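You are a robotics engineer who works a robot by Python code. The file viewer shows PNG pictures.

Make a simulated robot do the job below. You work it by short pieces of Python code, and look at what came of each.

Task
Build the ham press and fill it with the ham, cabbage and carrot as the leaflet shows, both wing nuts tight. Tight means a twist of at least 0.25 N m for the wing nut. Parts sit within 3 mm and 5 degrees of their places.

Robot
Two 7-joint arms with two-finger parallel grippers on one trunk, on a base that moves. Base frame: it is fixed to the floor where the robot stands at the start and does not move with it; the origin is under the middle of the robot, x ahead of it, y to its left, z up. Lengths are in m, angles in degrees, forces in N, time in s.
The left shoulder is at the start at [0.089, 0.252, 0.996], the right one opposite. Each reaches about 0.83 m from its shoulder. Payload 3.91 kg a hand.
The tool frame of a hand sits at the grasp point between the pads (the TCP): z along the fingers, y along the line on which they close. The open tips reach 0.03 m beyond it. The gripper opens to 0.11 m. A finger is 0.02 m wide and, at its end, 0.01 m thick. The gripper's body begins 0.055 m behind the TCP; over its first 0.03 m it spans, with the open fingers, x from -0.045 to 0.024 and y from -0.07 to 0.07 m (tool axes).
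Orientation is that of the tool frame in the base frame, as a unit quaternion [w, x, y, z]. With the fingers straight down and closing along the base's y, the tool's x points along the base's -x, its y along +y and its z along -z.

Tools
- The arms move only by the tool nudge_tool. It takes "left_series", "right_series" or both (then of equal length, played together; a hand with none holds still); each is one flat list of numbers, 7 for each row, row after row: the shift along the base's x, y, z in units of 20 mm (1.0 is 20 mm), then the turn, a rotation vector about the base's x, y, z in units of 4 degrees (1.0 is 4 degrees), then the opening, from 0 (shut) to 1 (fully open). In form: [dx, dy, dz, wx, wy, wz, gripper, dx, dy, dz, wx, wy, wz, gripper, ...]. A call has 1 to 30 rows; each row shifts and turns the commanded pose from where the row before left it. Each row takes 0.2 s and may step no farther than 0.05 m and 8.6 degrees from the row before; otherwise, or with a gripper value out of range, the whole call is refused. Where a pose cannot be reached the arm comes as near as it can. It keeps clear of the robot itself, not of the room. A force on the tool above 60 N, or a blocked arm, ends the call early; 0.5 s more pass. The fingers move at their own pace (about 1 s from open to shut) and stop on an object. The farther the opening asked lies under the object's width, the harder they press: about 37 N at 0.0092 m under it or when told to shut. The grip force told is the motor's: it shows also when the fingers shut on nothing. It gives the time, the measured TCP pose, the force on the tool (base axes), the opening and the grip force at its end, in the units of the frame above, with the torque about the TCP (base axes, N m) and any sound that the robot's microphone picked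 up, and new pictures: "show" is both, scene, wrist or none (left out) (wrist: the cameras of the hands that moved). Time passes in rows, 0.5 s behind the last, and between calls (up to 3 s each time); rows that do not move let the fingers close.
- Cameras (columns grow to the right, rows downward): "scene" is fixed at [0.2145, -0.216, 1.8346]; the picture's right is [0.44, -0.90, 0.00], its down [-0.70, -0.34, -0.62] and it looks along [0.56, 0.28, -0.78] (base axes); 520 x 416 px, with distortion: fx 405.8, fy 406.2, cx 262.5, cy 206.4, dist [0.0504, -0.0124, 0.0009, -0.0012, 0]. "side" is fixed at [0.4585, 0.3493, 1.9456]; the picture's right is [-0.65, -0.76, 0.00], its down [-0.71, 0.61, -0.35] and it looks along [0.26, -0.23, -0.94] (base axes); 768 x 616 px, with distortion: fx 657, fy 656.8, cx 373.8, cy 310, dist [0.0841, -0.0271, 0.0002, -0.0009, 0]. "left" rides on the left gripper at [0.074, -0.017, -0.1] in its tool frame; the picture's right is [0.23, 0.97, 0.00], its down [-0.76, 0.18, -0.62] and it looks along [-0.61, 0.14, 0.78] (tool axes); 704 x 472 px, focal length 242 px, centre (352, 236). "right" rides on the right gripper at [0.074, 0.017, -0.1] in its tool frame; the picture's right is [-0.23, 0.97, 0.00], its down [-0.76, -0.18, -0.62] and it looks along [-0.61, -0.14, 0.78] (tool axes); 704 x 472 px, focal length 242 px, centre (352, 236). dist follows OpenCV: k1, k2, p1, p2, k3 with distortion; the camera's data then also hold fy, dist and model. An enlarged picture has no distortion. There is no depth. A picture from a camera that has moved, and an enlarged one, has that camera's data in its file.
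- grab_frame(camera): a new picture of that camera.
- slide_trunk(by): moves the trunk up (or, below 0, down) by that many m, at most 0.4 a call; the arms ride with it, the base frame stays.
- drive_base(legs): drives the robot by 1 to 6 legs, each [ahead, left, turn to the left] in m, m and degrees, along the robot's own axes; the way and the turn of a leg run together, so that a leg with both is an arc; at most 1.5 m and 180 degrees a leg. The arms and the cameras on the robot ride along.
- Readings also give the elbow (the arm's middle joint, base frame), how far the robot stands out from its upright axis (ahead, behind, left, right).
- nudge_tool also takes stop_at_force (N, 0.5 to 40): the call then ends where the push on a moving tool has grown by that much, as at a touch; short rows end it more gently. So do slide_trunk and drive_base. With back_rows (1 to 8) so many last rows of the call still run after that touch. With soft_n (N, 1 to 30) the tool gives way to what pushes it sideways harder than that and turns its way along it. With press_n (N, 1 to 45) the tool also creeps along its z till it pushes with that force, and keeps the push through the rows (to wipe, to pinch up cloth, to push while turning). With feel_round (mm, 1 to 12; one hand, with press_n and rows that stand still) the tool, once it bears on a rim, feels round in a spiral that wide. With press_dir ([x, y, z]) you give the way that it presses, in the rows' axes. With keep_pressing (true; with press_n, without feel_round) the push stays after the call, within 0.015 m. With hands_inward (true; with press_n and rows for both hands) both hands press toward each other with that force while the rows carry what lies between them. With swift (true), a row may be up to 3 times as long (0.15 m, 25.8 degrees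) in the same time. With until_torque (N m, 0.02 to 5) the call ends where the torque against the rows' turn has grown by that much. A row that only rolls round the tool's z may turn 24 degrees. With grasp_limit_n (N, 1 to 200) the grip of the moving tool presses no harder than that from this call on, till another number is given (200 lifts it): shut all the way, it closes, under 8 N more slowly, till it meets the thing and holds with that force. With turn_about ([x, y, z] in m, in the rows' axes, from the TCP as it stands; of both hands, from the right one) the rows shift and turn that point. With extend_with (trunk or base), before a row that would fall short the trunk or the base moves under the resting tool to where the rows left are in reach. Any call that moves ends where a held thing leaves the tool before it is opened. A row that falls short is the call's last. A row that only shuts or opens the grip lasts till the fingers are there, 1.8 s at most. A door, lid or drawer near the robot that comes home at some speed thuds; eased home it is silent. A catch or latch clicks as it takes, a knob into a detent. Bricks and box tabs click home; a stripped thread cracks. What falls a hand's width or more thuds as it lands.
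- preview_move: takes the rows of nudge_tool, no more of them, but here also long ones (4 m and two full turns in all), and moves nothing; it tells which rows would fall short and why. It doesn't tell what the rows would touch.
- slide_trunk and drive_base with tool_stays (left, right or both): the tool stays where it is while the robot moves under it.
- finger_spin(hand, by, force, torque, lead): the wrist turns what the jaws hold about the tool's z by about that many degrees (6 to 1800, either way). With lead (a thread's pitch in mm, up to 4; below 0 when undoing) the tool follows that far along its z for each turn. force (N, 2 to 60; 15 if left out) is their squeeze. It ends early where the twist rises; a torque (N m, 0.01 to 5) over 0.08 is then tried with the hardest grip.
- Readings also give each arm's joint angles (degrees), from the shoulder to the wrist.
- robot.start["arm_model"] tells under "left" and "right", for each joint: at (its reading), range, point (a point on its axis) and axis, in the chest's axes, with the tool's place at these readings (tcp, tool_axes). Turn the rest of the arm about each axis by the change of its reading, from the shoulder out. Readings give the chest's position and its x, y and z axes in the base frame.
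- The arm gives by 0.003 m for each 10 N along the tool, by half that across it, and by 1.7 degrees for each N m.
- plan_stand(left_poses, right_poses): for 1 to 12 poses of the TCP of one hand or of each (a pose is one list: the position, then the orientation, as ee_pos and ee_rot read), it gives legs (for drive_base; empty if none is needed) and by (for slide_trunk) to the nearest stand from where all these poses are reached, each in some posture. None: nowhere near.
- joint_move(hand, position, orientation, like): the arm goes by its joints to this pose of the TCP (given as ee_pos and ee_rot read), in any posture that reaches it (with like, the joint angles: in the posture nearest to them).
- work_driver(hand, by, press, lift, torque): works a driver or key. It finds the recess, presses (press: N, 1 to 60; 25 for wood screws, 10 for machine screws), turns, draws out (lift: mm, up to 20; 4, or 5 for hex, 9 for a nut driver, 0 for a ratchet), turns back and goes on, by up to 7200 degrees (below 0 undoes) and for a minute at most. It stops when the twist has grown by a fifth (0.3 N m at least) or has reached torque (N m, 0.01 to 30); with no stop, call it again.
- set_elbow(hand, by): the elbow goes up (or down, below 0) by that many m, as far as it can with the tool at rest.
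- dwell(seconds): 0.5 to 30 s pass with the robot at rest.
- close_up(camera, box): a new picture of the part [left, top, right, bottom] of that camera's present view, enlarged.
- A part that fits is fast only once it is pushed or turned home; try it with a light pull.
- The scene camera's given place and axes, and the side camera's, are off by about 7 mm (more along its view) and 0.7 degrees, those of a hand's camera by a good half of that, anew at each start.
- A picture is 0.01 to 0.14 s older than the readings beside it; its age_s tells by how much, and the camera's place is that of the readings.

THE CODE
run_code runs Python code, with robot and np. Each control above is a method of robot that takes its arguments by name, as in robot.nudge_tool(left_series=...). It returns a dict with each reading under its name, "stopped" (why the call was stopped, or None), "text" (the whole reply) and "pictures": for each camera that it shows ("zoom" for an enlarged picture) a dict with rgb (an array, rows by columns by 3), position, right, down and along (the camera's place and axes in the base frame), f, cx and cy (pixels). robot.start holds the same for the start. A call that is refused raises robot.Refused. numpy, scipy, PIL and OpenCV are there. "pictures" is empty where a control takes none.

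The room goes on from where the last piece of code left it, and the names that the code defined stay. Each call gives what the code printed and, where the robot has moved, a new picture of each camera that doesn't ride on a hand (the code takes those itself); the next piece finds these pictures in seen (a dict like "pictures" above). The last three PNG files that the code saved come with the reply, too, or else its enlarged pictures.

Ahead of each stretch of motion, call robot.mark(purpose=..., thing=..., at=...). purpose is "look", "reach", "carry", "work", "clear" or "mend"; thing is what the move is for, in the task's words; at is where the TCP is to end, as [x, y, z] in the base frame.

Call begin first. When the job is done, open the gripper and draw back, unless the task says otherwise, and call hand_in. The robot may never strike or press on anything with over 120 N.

Request:
begin()

```text
The code runs in /workdir/runs/start0.
clock: 0.0
left_ee_pos: [0.4578, 0.2826, 1.1044]
left_ee_rot: [-0.001, 0.0, 1.0, -0.001]
left_wrist_force: [0.0, 0.5, 1.5]
left_moment: [-0.01, 0.01, 0.0]
left_gripper_width: 0.1101
left_grasp_force: 0.0
left_joint angles: [13.9, 139.1, 47.1, 95.4, 136.1, -97.1, 38.2]
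left_elbow: [0.2047, 0.4496, 1.2371]
right_ee_pos: [0.4274, -0.063, 1.1844]
right_ee_rot: [0.001, 0.0, 1.0, 0.001]
right_wrist_force: [0.1, -0.8, -0.3]
right_moment: [0.0, -0.06, -0.03]
right_gripper_width: 0.1101
right_grasp_force: 0.1
right_joint angles: [169.6, 15.6, -82.8, 75.9, -50.3, 115.2, -107.6]
right_elbow: [0.3221, -0.3135, 1.2256]
trunk travel left (down, up): [-0.255, 0.26]
robot x, y, heading: [0.0036, -0.0014, -0.2]
stands out: [0.51, 0.321, 0.535, 0.383]
chest position: [0.0718, -0.001, 1.0067]
chest axes: [[0.8094, 0.0, -0.5873], [0.0, 1.0, 0.0], [0.5873, 0.0, 0.8094]]
at 0 s; pictures: scene, side
```

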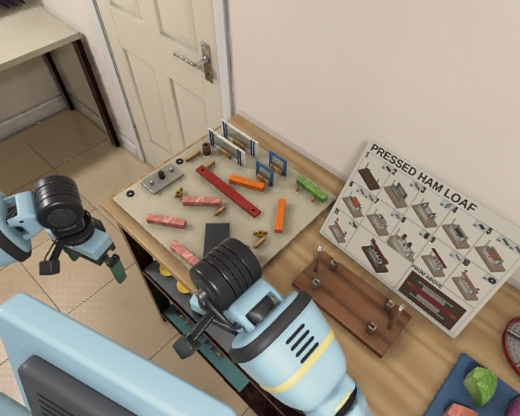

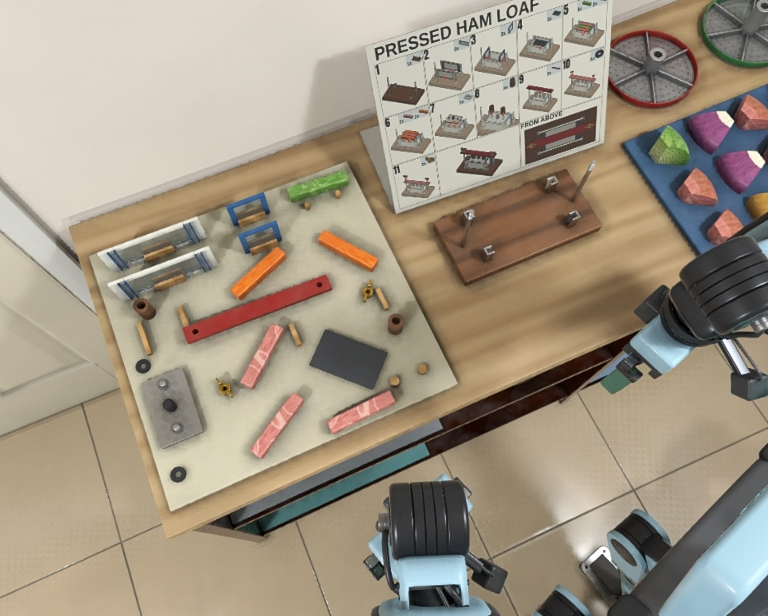

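```python
from PIL import Image
import cv2, os
print(robot.start.keys())
print(robot.start['text'])
def save(p, name, scale=1):
    im = Image.fromarray(np.asarray(p['rgb']).astype(np.uint8))
    if scale!=1: im = im.resize((int(im.width*scale), int(im.height*scale)), Image.LANCZOS)
    im.save(name)
r = robot.close_up(camera='side', box=[360,0,620,215])
print({k:(v if k!='rgb' else v.shape) for k,v in r['pictures']['zoom'].items()})
save(r['pictures']['zoom'],'a.png')
r = robot.close_up(camera='scene', box=[315,135,520,340])
save(r['pictures']['zoom'],'b.png')
```

```text
dict_keys(['stopped', 'text', 'clock', 'left_ee_pos', 'left_ee_rot', 'left_wrist_force', 'left_moment', 'left_gripper_width', 'left_grasp_force', 'left_joint angles', 'left_elbow', 'right_ee_pos', 'right_ee_rot', 'right_wrist_force', 'right_moment', 'right_gripper_width', 'right_grasp_force', 'right_joint angles', 'right_elbow', 'trunk travel left (down, up)', 'robot x, y, heading', 'stands out', 'chest position', 'chest axes', 'pictures', 'arm_model'])
clock: 0.0
left_ee_pos: [0.4578, 0.2826, 1.1044]
left_ee_rot: [-0.001, 0.0, 1.0, -0.001]
left_wrist_force: [0.0, 0.5, 1.5]
left_moment: [-0.01, 0.01, 0.0]
left_gripper_width: 0.1101
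left_grasp_force: 0.0
left_joint angles: [13.9, 139.1, 47.1, 95.4, 136.1, -97.1, 38.2]
left_elbow: [0.2047, 0.4496, 1.2371]
right_ee_pos: [0.4274, -0.063, 1.1844]
right_ee_rot: [0.001, 0.0, 1.0, 0.001]
right_wrist_force: [0.1, -0.8, -0.3]
right_moment: [0.0, -0.06, -0.03]
right_gripper_width: 0.1101
right_grasp_force: 0.1
right_joint angles: [169.6, 15.6, -82.8, 75.9, -50.3, 115.2, -107.6]
right_elbow: [0.3221, -0.3135, 1.2256]
trunk travel left (down, up): [-0.255, 0.26]
robot x, y, heading: [0.0036, -0.0014, -0.2]
stands out: [0.51, 0.321, 0.535, 0.383]
chest position: [0.0718, -0.001, 1.0067]
chest axes: [[0.8094, 0.0, -0.5873], [0.0, 1.0, 0.0], [0.5873, 0.0, 0.8094]]
{'position': array([0.4585, 0.3493, 1.9456]), 'right': array([-0.6541, -0.7564,  0.    ]), 'down': array([-0.7089,  0.6129, -0.349 ]), 'along': array([ 0.264 , -0.2283, -0.9371]), 'f': 1912.7, 'cx': 49.6, 'cy': 887.8, 'age_s': 0.039, 'rgb': (614, 768, 3)}
at 0 s; pictures: a.png, b.png
```

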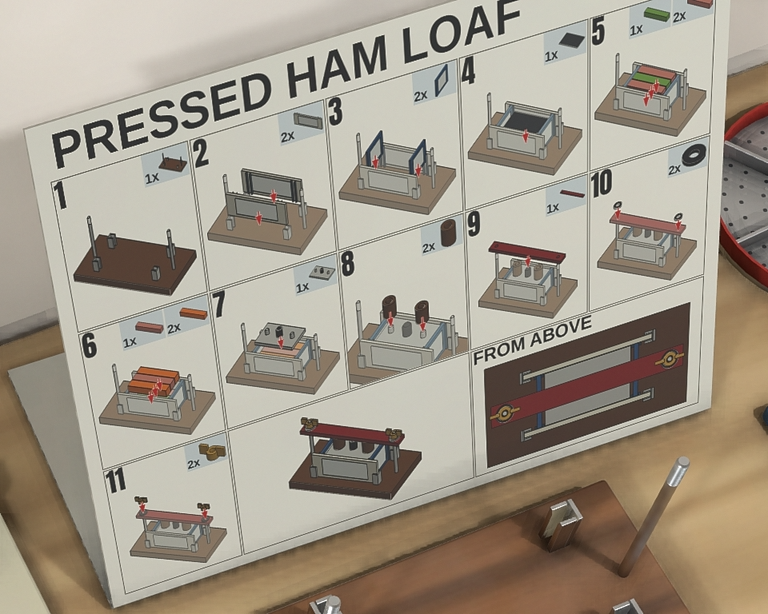

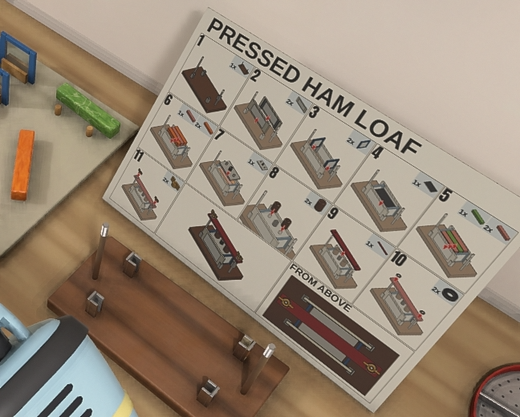

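```python
def zoom(cam, box, name=None):
    r = robot.close_up(camera=cam, box=box)
    p = r['pictures']['zoom']
    if name: save(p,name)
    return p
zoom('side',[372,35,500,138],'a.png')
zoom('side',[485,-0,613,103],'b.png')
zoom('side',[380,90,508,193],'c.png')
```

```text
at 0 s; pictures: a.png, b.png, c.png
```

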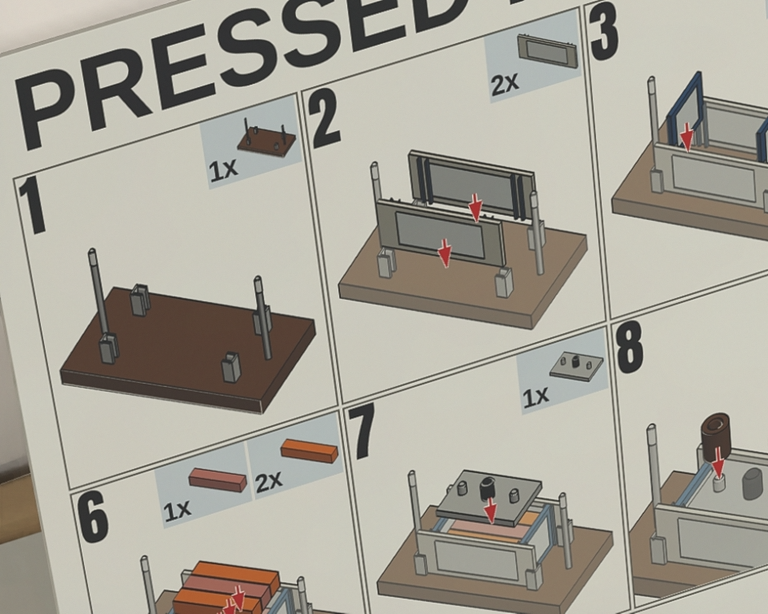

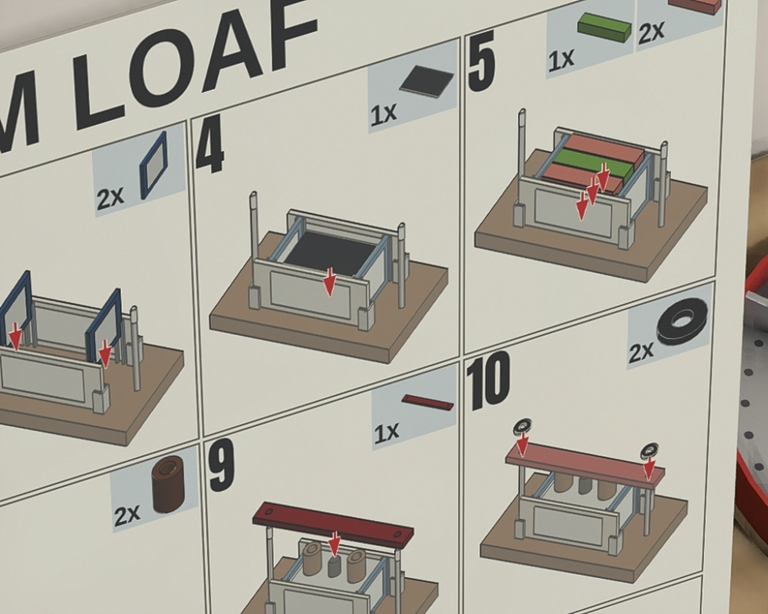

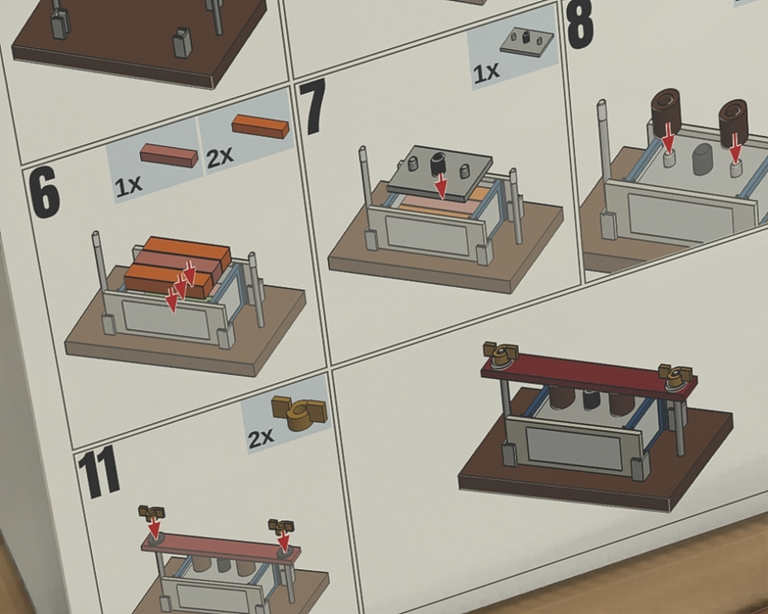

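```python
zoom('side',[470,60,610,172],'a.png')
zoom('side',[425,140,615,292],'b.png')
zoom('side',[85,150,465,515],'c.png')
```

```text
at 0 s; pictures: a.png, b.png, c.png
```

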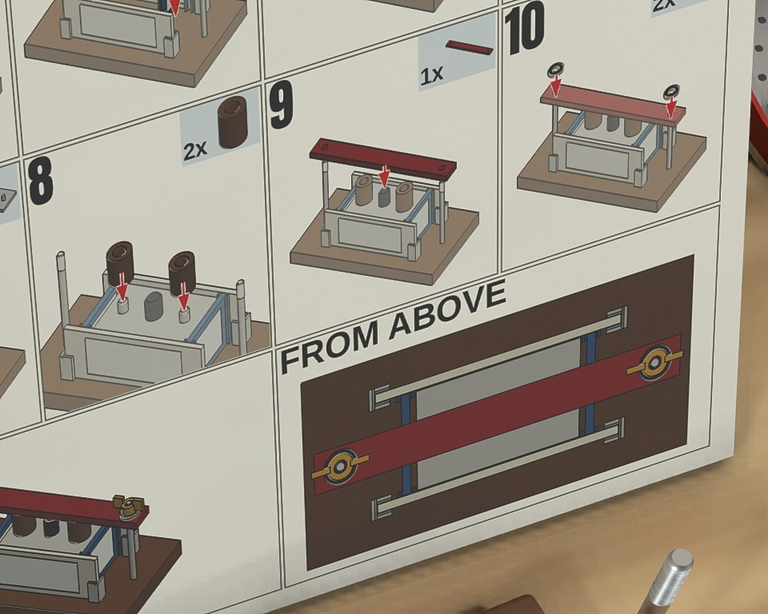

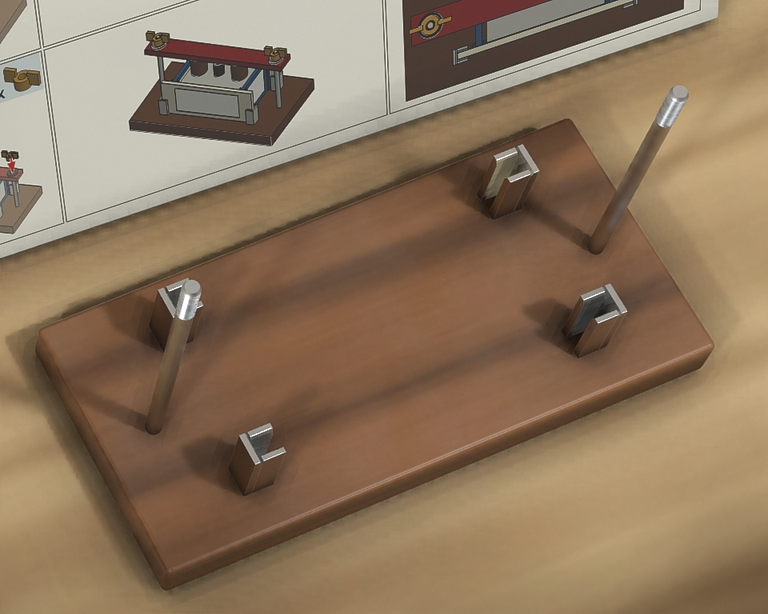

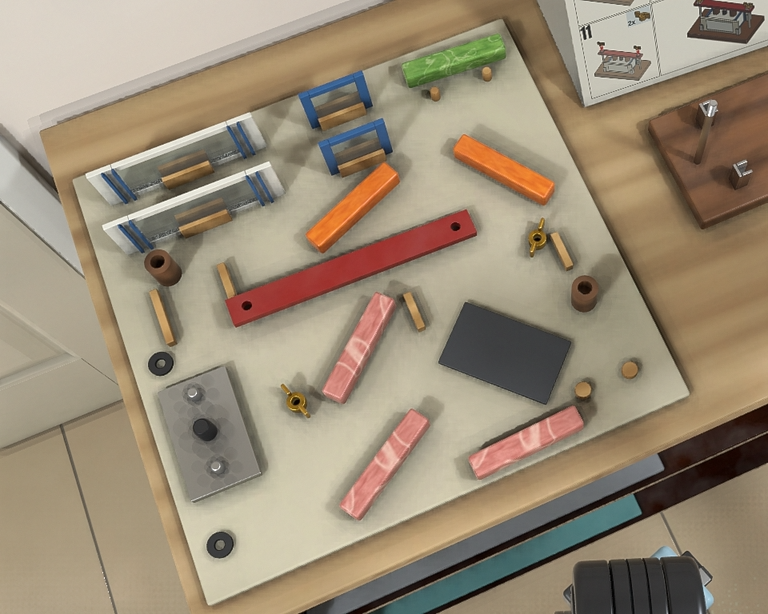

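```python
zoom('side',[90,195,230,307],'a.png')
zoom('side',[215,160,365,280],'b.png')
zoom('scene',[190,100,310,196],'c.png')
```

```text
at 0 s; pictures: a.png, b.png, c.png
```

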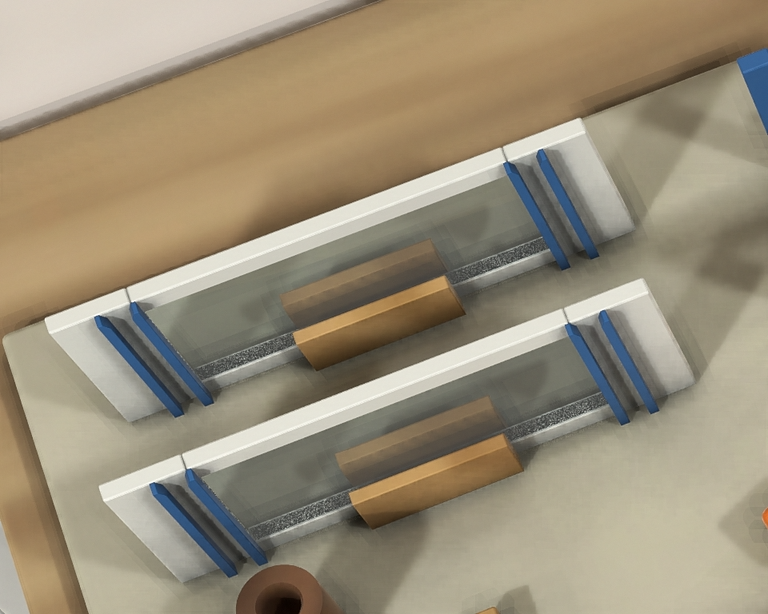

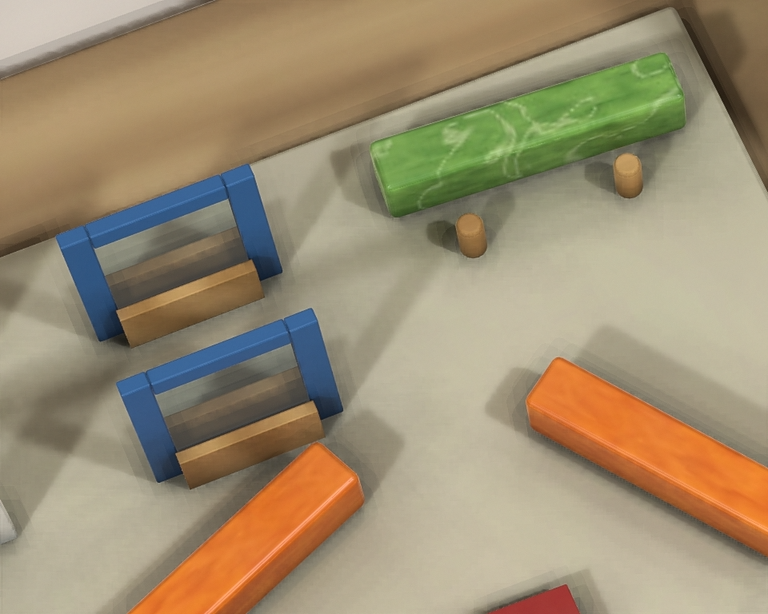

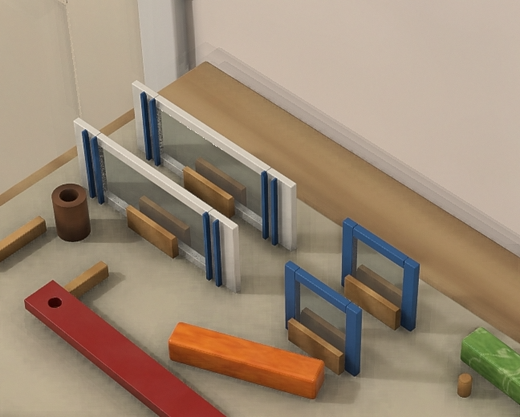

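```python
zoom('side',[115,285,265,405],'a.png')
zoom('side',[120,380,270,500],'b.png')
zoom('side',[295,270,455,398],'c.png')
```

```text
at 0 s; pictures: a.png, b.png, c.png
```

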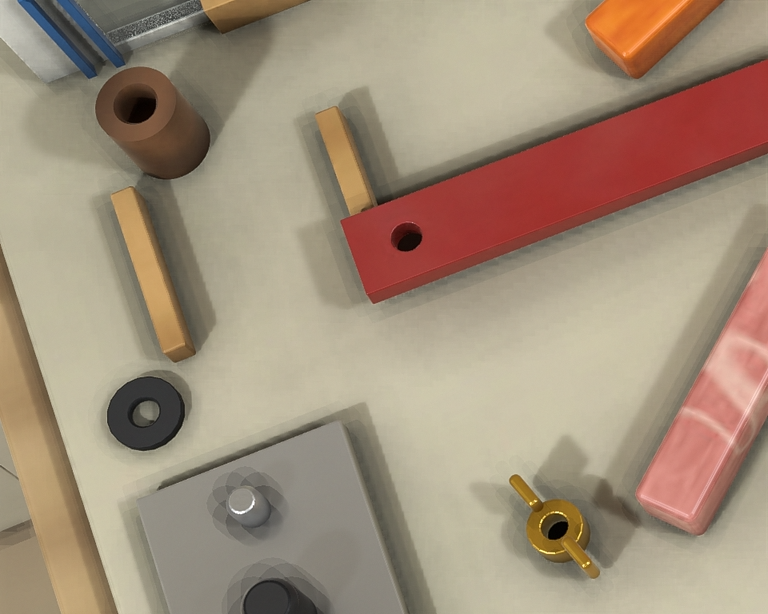

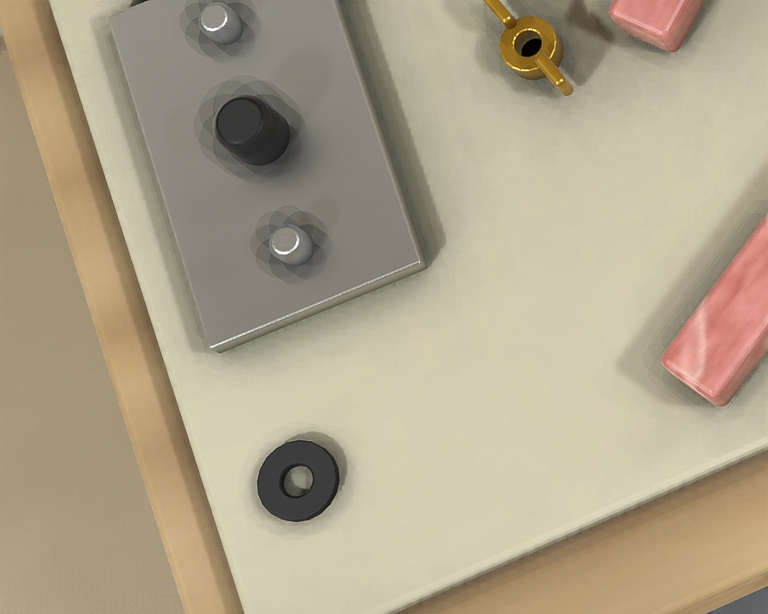

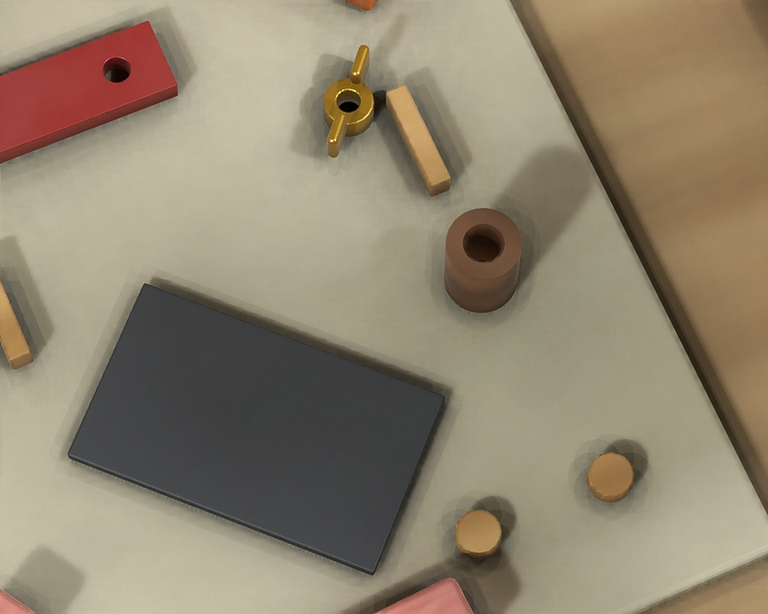

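```python
zoom('scene',[115,135,225,223],'a.png')
zoom('scene',[190,165,310,261],'b.png')
zoom('scene',[290,235,420,360],'c.png')
```

```text
at 0 s; pictures: a.png, b.png, c.png
```

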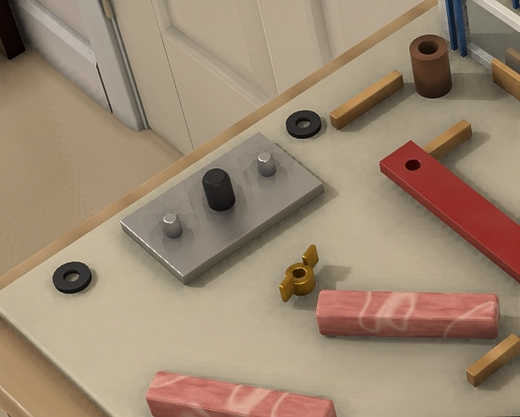

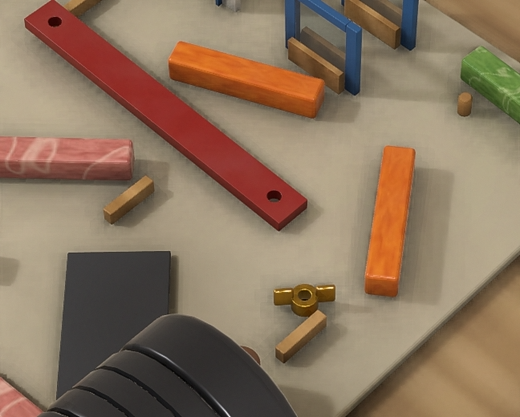

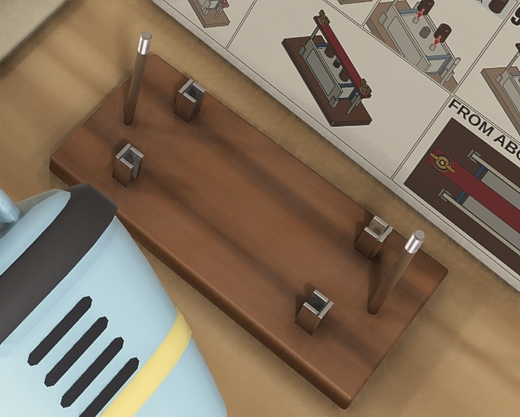

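```python
def ray(p,u,v):
    d = np.array(p['right'])*(u-p['cx'])/p['f'] + np.array(p['down'])*(v-p['cy'])/p.get('fy',p['f']) + np.array(p['along'])
    return np.array(p['position']), d/np.linalg.norm(d)
def tri(obs):
    A=np.zeros((3,3)); b=np.zeros(3); rs=[]
    for p,u,v in obs:
        o,d=ray(p,u,v); M=np.eye(3)-np.outer(d,d); A+=M; b+=M@o; rs.append((o,M))
    X=np.linalg.solve(A,b)
    return X, [np.linalg.norm(M@(X-o)) for o,M in rs]
def onz(p,u,v,z):
    o,d=ray(p,u,v); return o+d*(z-o[2])/d[2]
def proj(p,X):
    X=np.asarray(X,float); q=X-np.array(p['position'])
    zc=q@np.array(p['along'])
    return np.stack([p['cx']+p['f']*(q@np.array(p['right']))/zc, p['cy']+p.get('fy',p['f'])*(q@np.array(p['down']))/zc],-1)
np.set_printoptions(precision=4,suppress=True,linewidth=160)
S1=zoom('side',[425,140,615,292]); C1=zoom('scene',[290,235,420,360])
for n,a,b in [('rodLtop',(190,287),(146,36)),('rodRtop',(678,93),(418,235)),('rodLbase',(153,428),(129,121)),('rodRbase',(596,248),(374,310)),
  ('nl',(166,572),(50,160)),('nr',(713,345),(351,395)),('fr',(570,120),(448,265)),('fl',(39,328),(155,53))]:
    print(n,*tri([(S1,*a),(C1,*b)]))
S2=zoom('side',[90,195,230,307]); C2=zoom('scene',[190,100,310,196])
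for n,a,b in [('w far top L',(47,325),(135,83)),('w far top R',(583,126),(293,185)),('w near top L',(101,493),(77,121)),('w near top R',(645,286),(236,226)),('far bot R',(633,232),(293,250)),('near bot R',(695,383),(236,293))]:
    print(n,*tri([(S2,*a),(C2,*b)]))
S3=zoom('side',[115,285,265,405]); C3=zoom('scene',[115,135,225,223])
for n,a,b in [('spacer top',(136,103),(429,47)),('washer',(146,412),(303,122)),('barhole',(406,237),(413,164)),('nut',(556,526),(299,272)),('pin',(242,500),(265,157))]:
    print(n,*tri([(S3,*a),(C3,*b)]))
print(robot.start['arm_model'])
print({k:{kk:vv for kk,vv in v.items() if kk!='rgb'} for k,v in robot.start['pictures'].items()})
```

```text
rodLtop [ 0.7478 -0.1044  1.0221] [np.float64(0.004223963851742211), np.float64(0.004223963851742302)]
rodRtop [ 0.6826 -0.3141  1.0228] [np.float64(0.0041269781410524595), np.float64(0.004126978141052421)]
rodLbase [ 0.7468 -0.1039  0.9018] [np.float64(0.005628834706266872), np.float64(0.005628834706266751)]
rodRbase [ 0.6821 -0.3148  0.9012] [np.float64(0.005435354687994802), np.float64(0.005435354687994874)]
nl [ 0.6937 -0.0623  0.8963] [np.float64(0.0037794099591607947), np.float64(0.0037794099591608914)]
nr [ 0.615  -0.3162  0.9042] [np.float64(0.0056951538610542736), np.float64(0.005695153861054181)]
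fr [ 0.735  -0.3524  0.9055] [np.float64(0.006515189663076139), np.float64(0.006515189663076178)]
fl [ 0.8151 -0.0999  0.9006] [np.float64(0.005261442132470274), np.float64(0.0052614421324700626)]
w far top L [1.1131 0.3832 0.956 ] [np.float64(0.0057345169901446445), np.float64(0.0057345169901446185)]
w far top R [1.0617 0.2218 0.9579] [np.float64(0.005986149577102148), np.float64(0.005986149577101934)]
w near top L [1.0562 0.4011 0.9553] [np.float64(0.005586600581226054), np.float64(0.005586600581226114)]
w near top R [1.0053 0.2392 0.9579] [np.float64(0.006283184992686521), np.float64(0.0062831849926864095)]
far bot R [1.0609 0.2231 0.8912] [np.float64(0.0071397449660771705), np.float64(0.007139744966077034)]
near bot R [1.0028 0.2403 0.8919] [np.float64(0.005972070007442575), np.float64(0.005972070007442443)]
spacer top [1.0066 0.3815 0.929 ] [np.float64(0.005946390127029892), np.float64(0.005946390127029956)]
washer [0.9314 0.4398 0.8993] [np.float64(0.005835276902441612), np.float64(0.005835276902441899)]
barhole [0.9182 0.3422 0.9152] [np.float64(0.005824639422461169), np.float64(0.005824639422461518)]
nut [0.8121 0.3624 0.9074] [np.float64(0.005615580876411524), np.float64(0.00561558087641154)]
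pin [0.8796 0.4316 0.9173] [np.float64(0.005508646061740836), np.float64(0.005508646061740895)]
{'left': {'at': [13.93, 139.1, 47.1, 95.37, 136.13, -97.06, 38.16], 'range': [[-66.0, 170.0], [-23.0, 147.0], [-147.0, 147.0], [2.0, 144.0], [-164.0, 164.0], [-115.0, 115.0], [-172.0, 172.0]], 'point': [[0.02, 0.182, 0.0], [0.02, 0.252, 0.0], [0.0018, 0.3174, 0.0732], [-0.0242, 0.4533, 0.263], [0.0269, 0.411, 0.3416], [0.1438, 0.2831, 0.4581], [0.1761, 0.2831, 0.4136]], 'axis': [[0.0, -1.0, 0.0], [0.9706, 0.0, 0.2408], [0.182, -0.6547, -0.7337], [0.8183, 0.5145, -0.2561], [-0.5598, 0.6126, -0.5579], [-0.4997, -0.7867, -0.3624], [-0.5872, 0.0001, 0.8095]], 'slides': [False, False, False, False, False, False, False], 'tcp': [0.2554, 0.283, 0.3043], 'tool_axes': [[-0.8095, -0.0007, -0.5872], [-0.0005, 1.0, -0.0005], [0.5872, -0.0001, -0.8095]]}, 'right': {'at': [169.6, 15.63, -82.79, 75.95, -50.29, 115.16, -107.58], 'range': [[-66.0, 170.0], [-23.0, 147.0], [-147.0, 147.0], [2.0, 144.0], [-164.0, 164.0], [-115.0, 115.0], [-172.0, 172.0]], 'point': [[0.02, -0.182, 0.0], [0.02, -0.252, 0.0], [0.0374, -0.2789, 0.0946], [0.0756, -0.313, 0.3238], [0.0782, -0.2431, 0.3991], [0.0718, -0.0632, 0.505], [0.1042, -0.063, 0.4606]], 'axis': [[0.0, -1.0, 0.0], [0.9836, 0.0, -0.1806], [0.1739, -0.2694, 0.9472], [-0.9819, -0.1208, 0.1459], [-0.0306, 0.8614, 0.507], [-0.7712, 0.3023, -0.5602], [0.5886, 0.0032, -0.8085]], 'slides': [False, False, False, False, False, False, False], 'tcp': [0.1837, -0.0626, 0.3514], 'tool_axes': [[-0.8085, 0.0003, -0.5886], [-0.0016, 1.0, 0.0027], [0.5886, 0.0032, -0.8085]]}}
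{'scene': {'position': array([ 0.2145, -0.216 ,  1.8346]), 'right': array([ 0.4409, -0.8976,  0.    ]), 'down': array([-0.7008, -0.3442, -0.6248]), 'along': array([ 0.5608,  0.2755, -0.7807]), 'f': 405.8, 'cx': 262.5, 'cy': 206.4, 'fy': 406.2, 'dist': array([ 0.0504, -0.0124,  0.0009, -0.0012,  0.    ]), 'model': 'radial', 'age_s': 0.078}, 'right': {'position': array([ 0.3545, -0.0446,  1.2862]), 'right': array([0.2272, 0.9739, 0.0037]), 'down': array([ 0.7604, -0.1798,  0.6241]), 'along': array([ 0.6084, -0.139 , -0.7813]), 'f': 241.7, 'cx': 352.0, 'cy': 236.0, 'age_s': 0.039}, 'left': {'position': array([0.3849, 0.265 , 1.2049]), 'right': array([-0.2286,  0.9735,  0.001 ]), 'down': array([0.7608, 0.178 , 0.6242]), 'along': array([ 0.6074,  0.1434, -0.7813]), 'f': 241.7, 'cx': 352.0, 'cy': 236.0, 'age_s': 0.048}, 'side': {'position': array([0.4585, 0.3493, 1.9456]), 'right': array([-0.6541, -0.7564,  0.    ]), 'down': array([-0.7089,  0.6129, -0.349 ]), 'along': array([ 0.264 , -0.2283, -0.9371]), 'f': 657.0, 'cx': 373.8, 'cy': 310.0, 'fy': 656.8, 'dist': array([ 0.0841, -0.0271,  0.0002, -0.0009,  0.    ]), 'model': 'radial', 'age_s': 0.039}}
at 0 s; pictures: 022_zoom.png, 023_zoom.png, 024_zoom.png
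```

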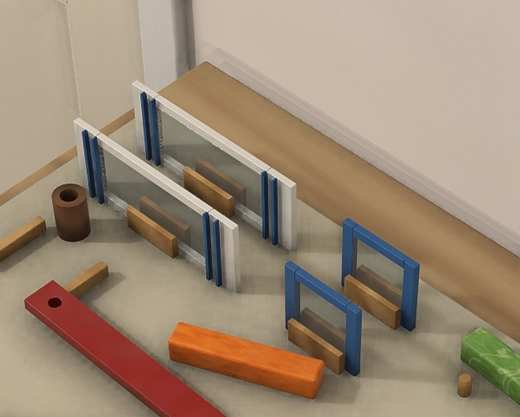

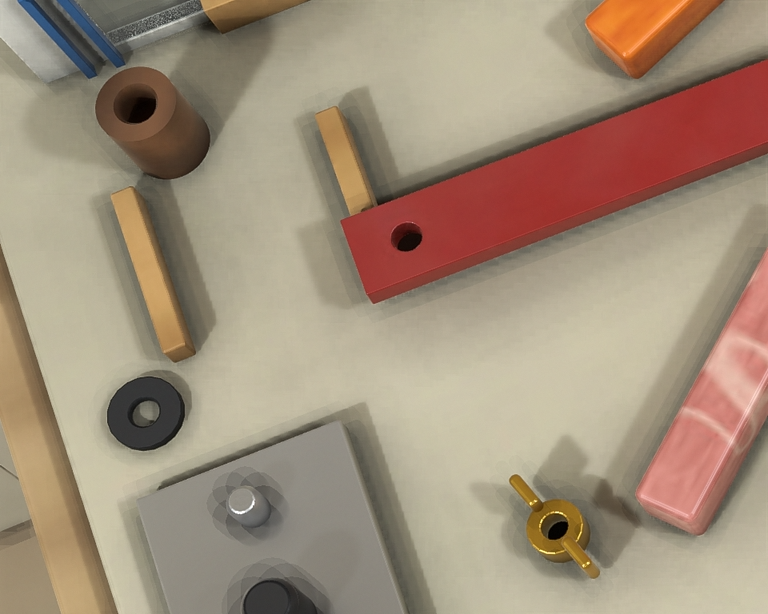

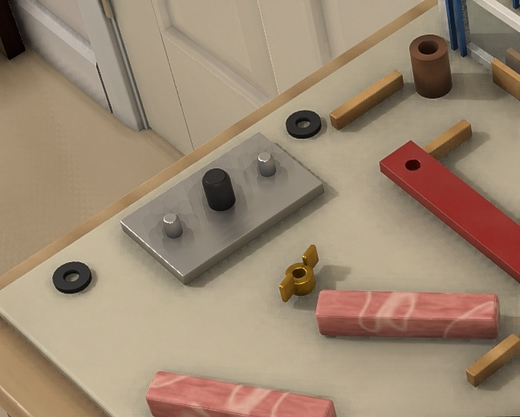

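```python
L0=robot.grab_frame(camera='left')['pictures']['left']; R0=robot.grab_frame(camera='right')['pictures']['right']
save(L0,'a.png',1.5); save(R0,'b.png',1.5)
for p in (L0,R0): print({k:v for k,v in p.items() if k!='rgb'})
```

```text
{'position': array([0.3849, 0.265 , 1.2049]), 'right': array([-0.2286,  0.9735,  0.001 ]), 'down': array([0.7608, 0.178 , 0.6242]), 'along': array([ 0.6074,  0.1434, -0.7813]), 'f': 241.7, 'cx': 352.0, 'cy': 236.0, 'age_s': 0.048}
{'position': array([ 0.3545, -0.0446,  1.2862]), 'right': array([0.2272, 0.9739, 0.0037]), 'down': array([ 0.7604, -0.1798,  0.6241]), 'along': array([ 0.6084, -0.139 , -0.7813]), 'f': 241.7, 'cx': 352.0, 'cy': 236.0, 'age_s': 0.039}
at 0 s; pictures: a.png, b.png
```

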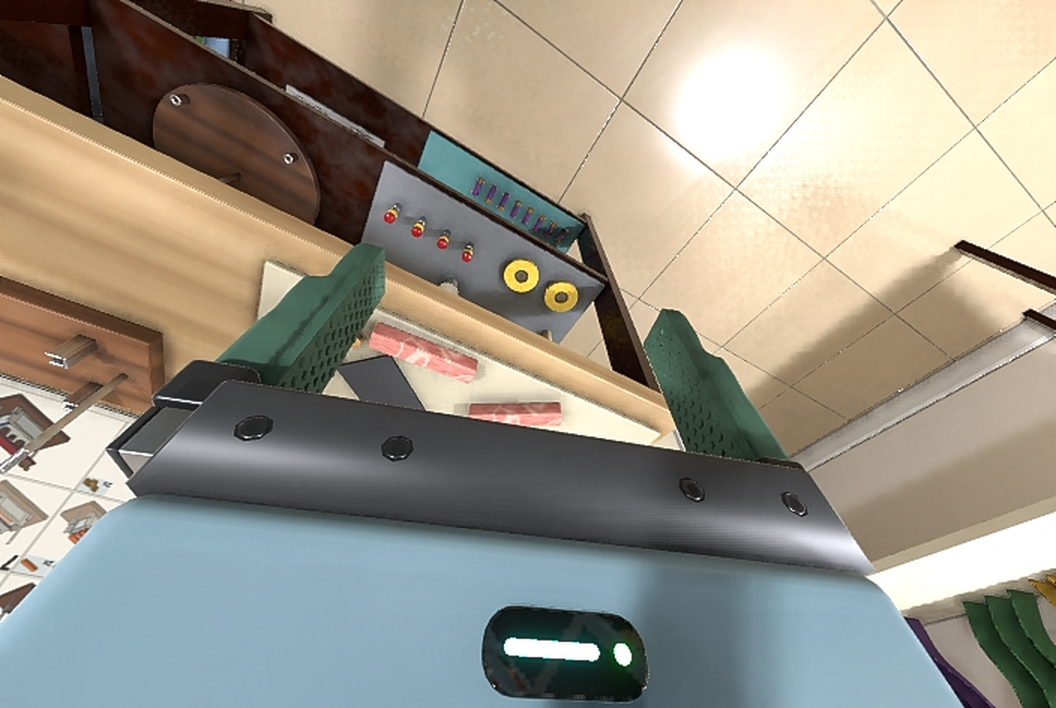

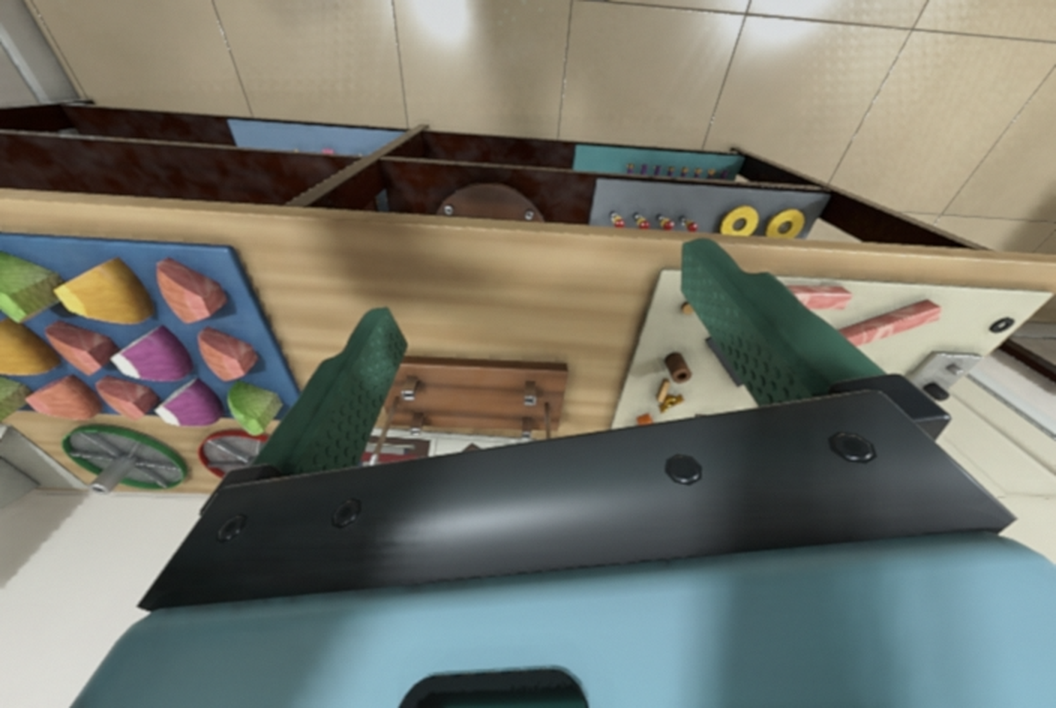

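```python
from scipy.spatial.transform import Rotation as Rot
def undist(p,u,v):
    if 'dist' not in p: return u,v
    K=np.array([[p['f'],0,p['cx']],[0,p['fy'],p['cy']],[0,0,1]])
    q=cv2.undistortPoints(np.array([[[u,v]]],float),K,np.array(p['dist']),P=K)
    return q[0,0]
SD=robot.start['pictures']['side']; SC=robot.start['pictures']['scene']
th=np.radians(-17.2); nvec=np.array([np.cos(th),np.sin(th),0]); lvec=np.array([-np.sin(th),np.cos(th),0])
def nl(X): return np.array([X@nvec,X@lvec,X[2]])
for n,uv in dict(tablecorner=(168,536),edge2=(640,330),backcorner=(70,228),trayNL=(172,510),trayNR=(457,382),trayFR=(347,162),trayFL=(90,257),washer2=(178,474),washer1=(143,366),lid=(170,405),cab=(318,185),end1=(247,200),end2=(259,230),leafL=(396,212),leafR=(604,150)).items():
    X=onz(SD,*undist(SD,*uv),0.89); print(n,X,nl(X))
R0m=np.diag([-1.,1,-1])
def Rdown(psi): return Rot.from_euler('z',psi,degrees=True).as_matrix()@R0m
def q_of(R):
    q=Rot.from_matrix(R).as_quat(); return [q[3],q[0],q[1],q[2]]
def R_of(q): return Rot.from_quat([q[1],q[2],q[3],q[0]]).as_matrix()
def pose(p,psi): return [float(x) for x in list(p)+q_of(Rdown(psi))]
T=-17.2
P_far=pose([1.087,0.302,0.97],T+90); P_far2=pose([1.087,0.302,0.97],T-90)
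P_press=[pose([0.715,-0.209,0.935],T+90),pose([0.715,-0.209,1.09],T+90),pose([0.683,-0.314,1.05],T)]
for name,ps in dict(far=[P_far],far2=[P_far2],press=P_press,both=[P_far]+P_press,both2=[P_far2]+P_press).items():
    r=robot.plan_stand(left_poses=ps); print(name,r['text'])
```

```text
tablecorner [0.6841 0.5612 0.89  ] [0.4876 0.7384 0.89  ]
edge2 [ 0.4371 -0.2219  0.89  ] [ 0.4831 -0.0828  0.89  ]
backcorner [1.2233 0.3964 0.89  ] [1.0514 0.7404 0.89  ]
trayNL [0.711  0.5361 0.89  ] [0.5207 0.7223 0.89  ]
trayNR [0.5708 0.0713 0.89  ] [0.5242 0.2369 0.89  ]
trayFR [ 1.0111 -0.0626  0.89  ] [0.9844 0.2392 0.89  ]
trayFL [1.1532 0.4011 0.89  ] [0.9831 0.7241 0.89  ]
washer2 [0.7491 0.4993 0.89  ] [0.5679 0.6985 0.89  ]
washer1 [0.9297 0.4434 0.89  ] [0.757  0.6985 0.89  ]
lid [0.8471 0.4474 0.89  ] [0.6769 0.6779 0.89  ]
cab [1.0085 0.0093 0.89  ] [0.9606 0.3071 0.89  ]
end1 [1.0681 0.1268 0.89  ] [0.9828 0.437  0.89  ]
end2 [1.0057 0.1475 0.89  ] [0.9171 0.4383 0.89  ]
leafL [ 0.8729 -0.0623  0.89  ] [0.8523 0.1986 0.89  ]
leafR [ 0.7161 -0.4392  0.89  ] [ 0.8139 -0.2078  0.89  ]
far legs: [[0.3, 0.225, 0.0], [0.0, 0.0, -60.0]]
by: 0.1
far2 legs: [[0.3, 0.225, 0.0], [0.0, 0.0, -60.0]]
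by: 0.1
press legs: [[0.15, -0.15, 0.0], [0.0, 0.0, -30.0]]
by: 0.1
both legs: [[0.3, 0.225, 0.0], [0.0, 0.0, -90.0]]
by: 0.1
both2 legs: [[0.3, 0.225, 0.0], [0.0, 0.0, -90.0]]
by: 0.1
at 0 s; pictures: scene, side
```

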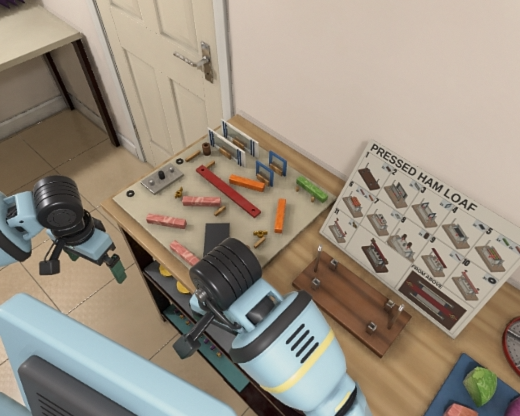

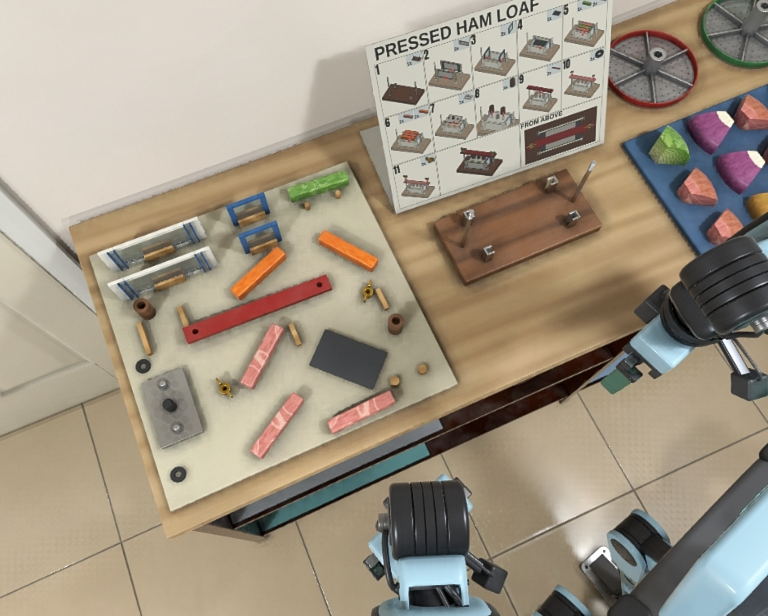

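```python
Z=zoom('side',[480,385,768,616],'a.png')
Z2=zoom('scene',[0,150,330,416],'b.png')
AM=robot.start['arm_model']
def fk_chest(hand,q):
    m=AM[hand]; Rr=np.eye(3); t=np.zeros(3); pts=[]; axs=[]
    for i in range(7):
        a=np.array(m['axis'][i]); a=a/np.linalg.norm(a); p=np.array(m['point'][i])
        pts.append(Rr@p+t); axs.append(Rr@a)
        Ri=Rot.from_rotvec(a*np.radians(q[i]-m['at'][i])).as_matrix()
        t=Rr@(p-Ri@p)+t; Rr=Rr@Ri
    return Rr@np.array(m['tcp'])+t, Rr@np.array(m['tool_axes']).T, np.array(pts), np.array(axs)
p,R,pts,axs=fk_chest('left',AM['left']['at'])
Cp=np.array(robot.start['chest position']); Cr=np.array(robot.start['chest axes']).T
print(Cr@p+Cp, Cr@R)
print(fk_chest('left',[0,0,0,2,0,0,0]))
print(robot.preview_move(left_series=[20,0,0,0,0,0,1])['text'])
```

```text
[0.4572 0.282  1.103 ] [[-1.0001 -0.0007 -0.0001]
 [-0.0007  1.     -0.0001]
 [ 0.0001 -0.0001 -1.0001]]
(array([ 0.0375,  0.252 , -0.8307]), array([[-0.9994, -0.    ,  0.0351],
       [-0.    ,  1.    ,  0.0001],
       [-0.0351,  0.0001, -0.9994]]), array([[ 0.02  ,  0.182 ,  0.    ],
       [ 0.02  ,  0.252 ,  0.    ],
       [ 0.02  ,  0.252 , -0.0998],
       [ 0.05  ,  0.2519, -0.3328],
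       [ 0.0235,  0.252 , -0.4321],
       [ 0.0308,  0.2521, -0.6408],
       [ 0.0327,  0.2521, -0.6958]]), array([[ 0.    , -1.    ,  0.    ],
       [ 1.    ,  0.    ,  0.0001],
       [-0.0001, -0.0001,  1.    ],
       [ 0.0001, -1.    , -0.0001],
       [-0.035 , -0.0001,  0.9994],
       [ 0.0001, -1.    , -0.0001],
       [-0.0351, -0.0001,  0.9994]]))
left hand would fall short: row 1 (row 1: joint 2, 6 at its end (1 is at the shoulder); short by 0.275 m and 0.0 degrees; no clear posture reaches the last pose from here; it does with the base 0.3 m ahead and 0.0 to the left; with extend_with the robot looks for a place from which the rows are in reach)
at 0 s; pictures: scene, side, a.png, b.png
```

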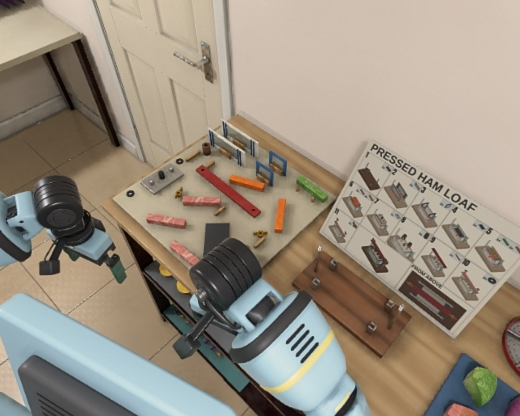

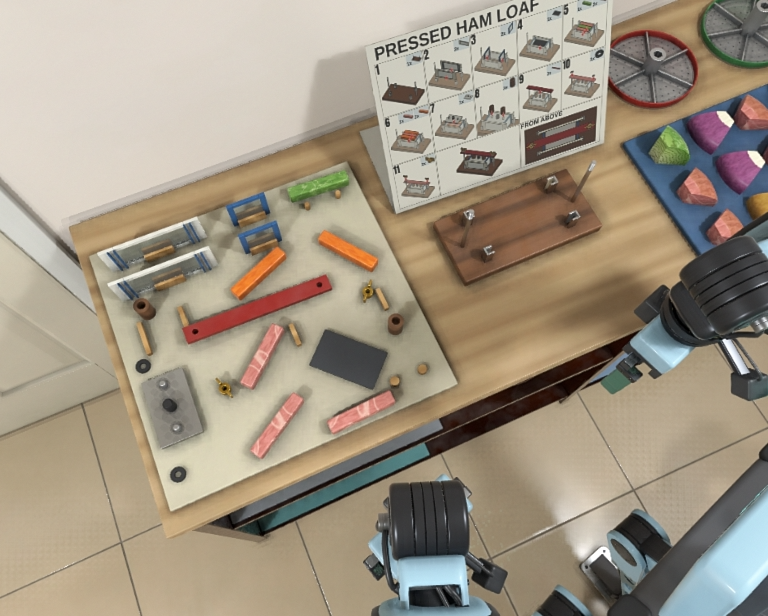

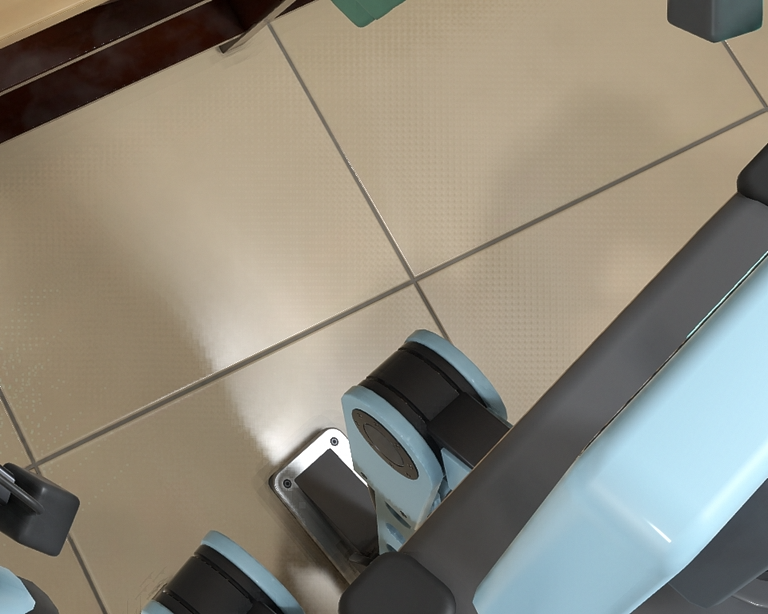

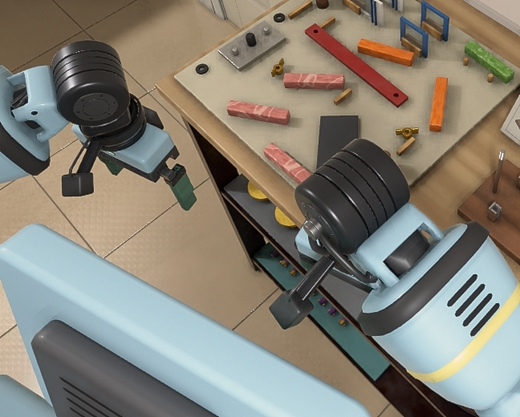

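```python
for n,uv,z in [('toe1',(270,480),0.03),('toe2',(333,428),0.03),('cabinet foot',(222,50),0.0),('knee',(385,440),0.4),('knee',(385,440),0.5),('kneefront',(380,360),0.45),('Lknee',(190,560),0.45)]:
    X=onz(Z,*uv,z); print(n,X,nl(X))
X=onz(SD,*undist(SD,268,537),0); print('cab left foot',X,nl(X))
def W(n,l,z): return n*nvec+l*lvec+np.array([0,0,z])
allp=[pose(W(.949,.609,.97),T+90),pose(W(.955,.307,.93),T+90),pose(W(.568,.698,.92),T),pose(W(.745,-.098,1.06),T),pose(W(.783,.013,1.06),T+90),pose(W(.745,.013,.935),T+90),pose(W(.57,.40,.92),T+90)]
print(robot.plan_stand(left_poses=allp)['text'])
print(robot.plan_stand(left_poses=allp[1:])['text'])
print(robot.plan_stand(left_poses=[pose(W(.949,.609,.97),T+90)], right_poses=[pose(W(.745,-.098,1.06),T)])['text'])
```

```text
toe1 [ 0.0859 -0.0573  0.03  ] [ 0.099  -0.0294  0.03  ]
toe2 [ 0.0779 -0.1422  0.03  ] [ 0.1165 -0.1128  0.03  ]
cabinet foot [ 0.4215 -0.3519  0.    ] [ 0.5067 -0.2115  0.    ]
knee [ 0.1172 -0.0726  0.4   ] [ 0.1335 -0.0347  0.4   ]
knee [ 0.1393 -0.0453  0.5   ] [ 0.1465 -0.0021  0.5   ]
kneefront [ 0.1716 -0.1015  0.45  ] [ 0.194  -0.0463  0.45  ]
Lknee [0.1684 0.1214 0.45  ] [0.125  0.1658 0.45  ]
cab left foot [0.6904 0.5359 0.    ] [0.501  0.7161 0.    ]
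legs: None
by: None
legs: [[0.225, 0.0, 0.0], [0.0, 0.0, -60.0]]
by: 0.0
legs: None
by: None
at 0 s; pictures: scene, side
```

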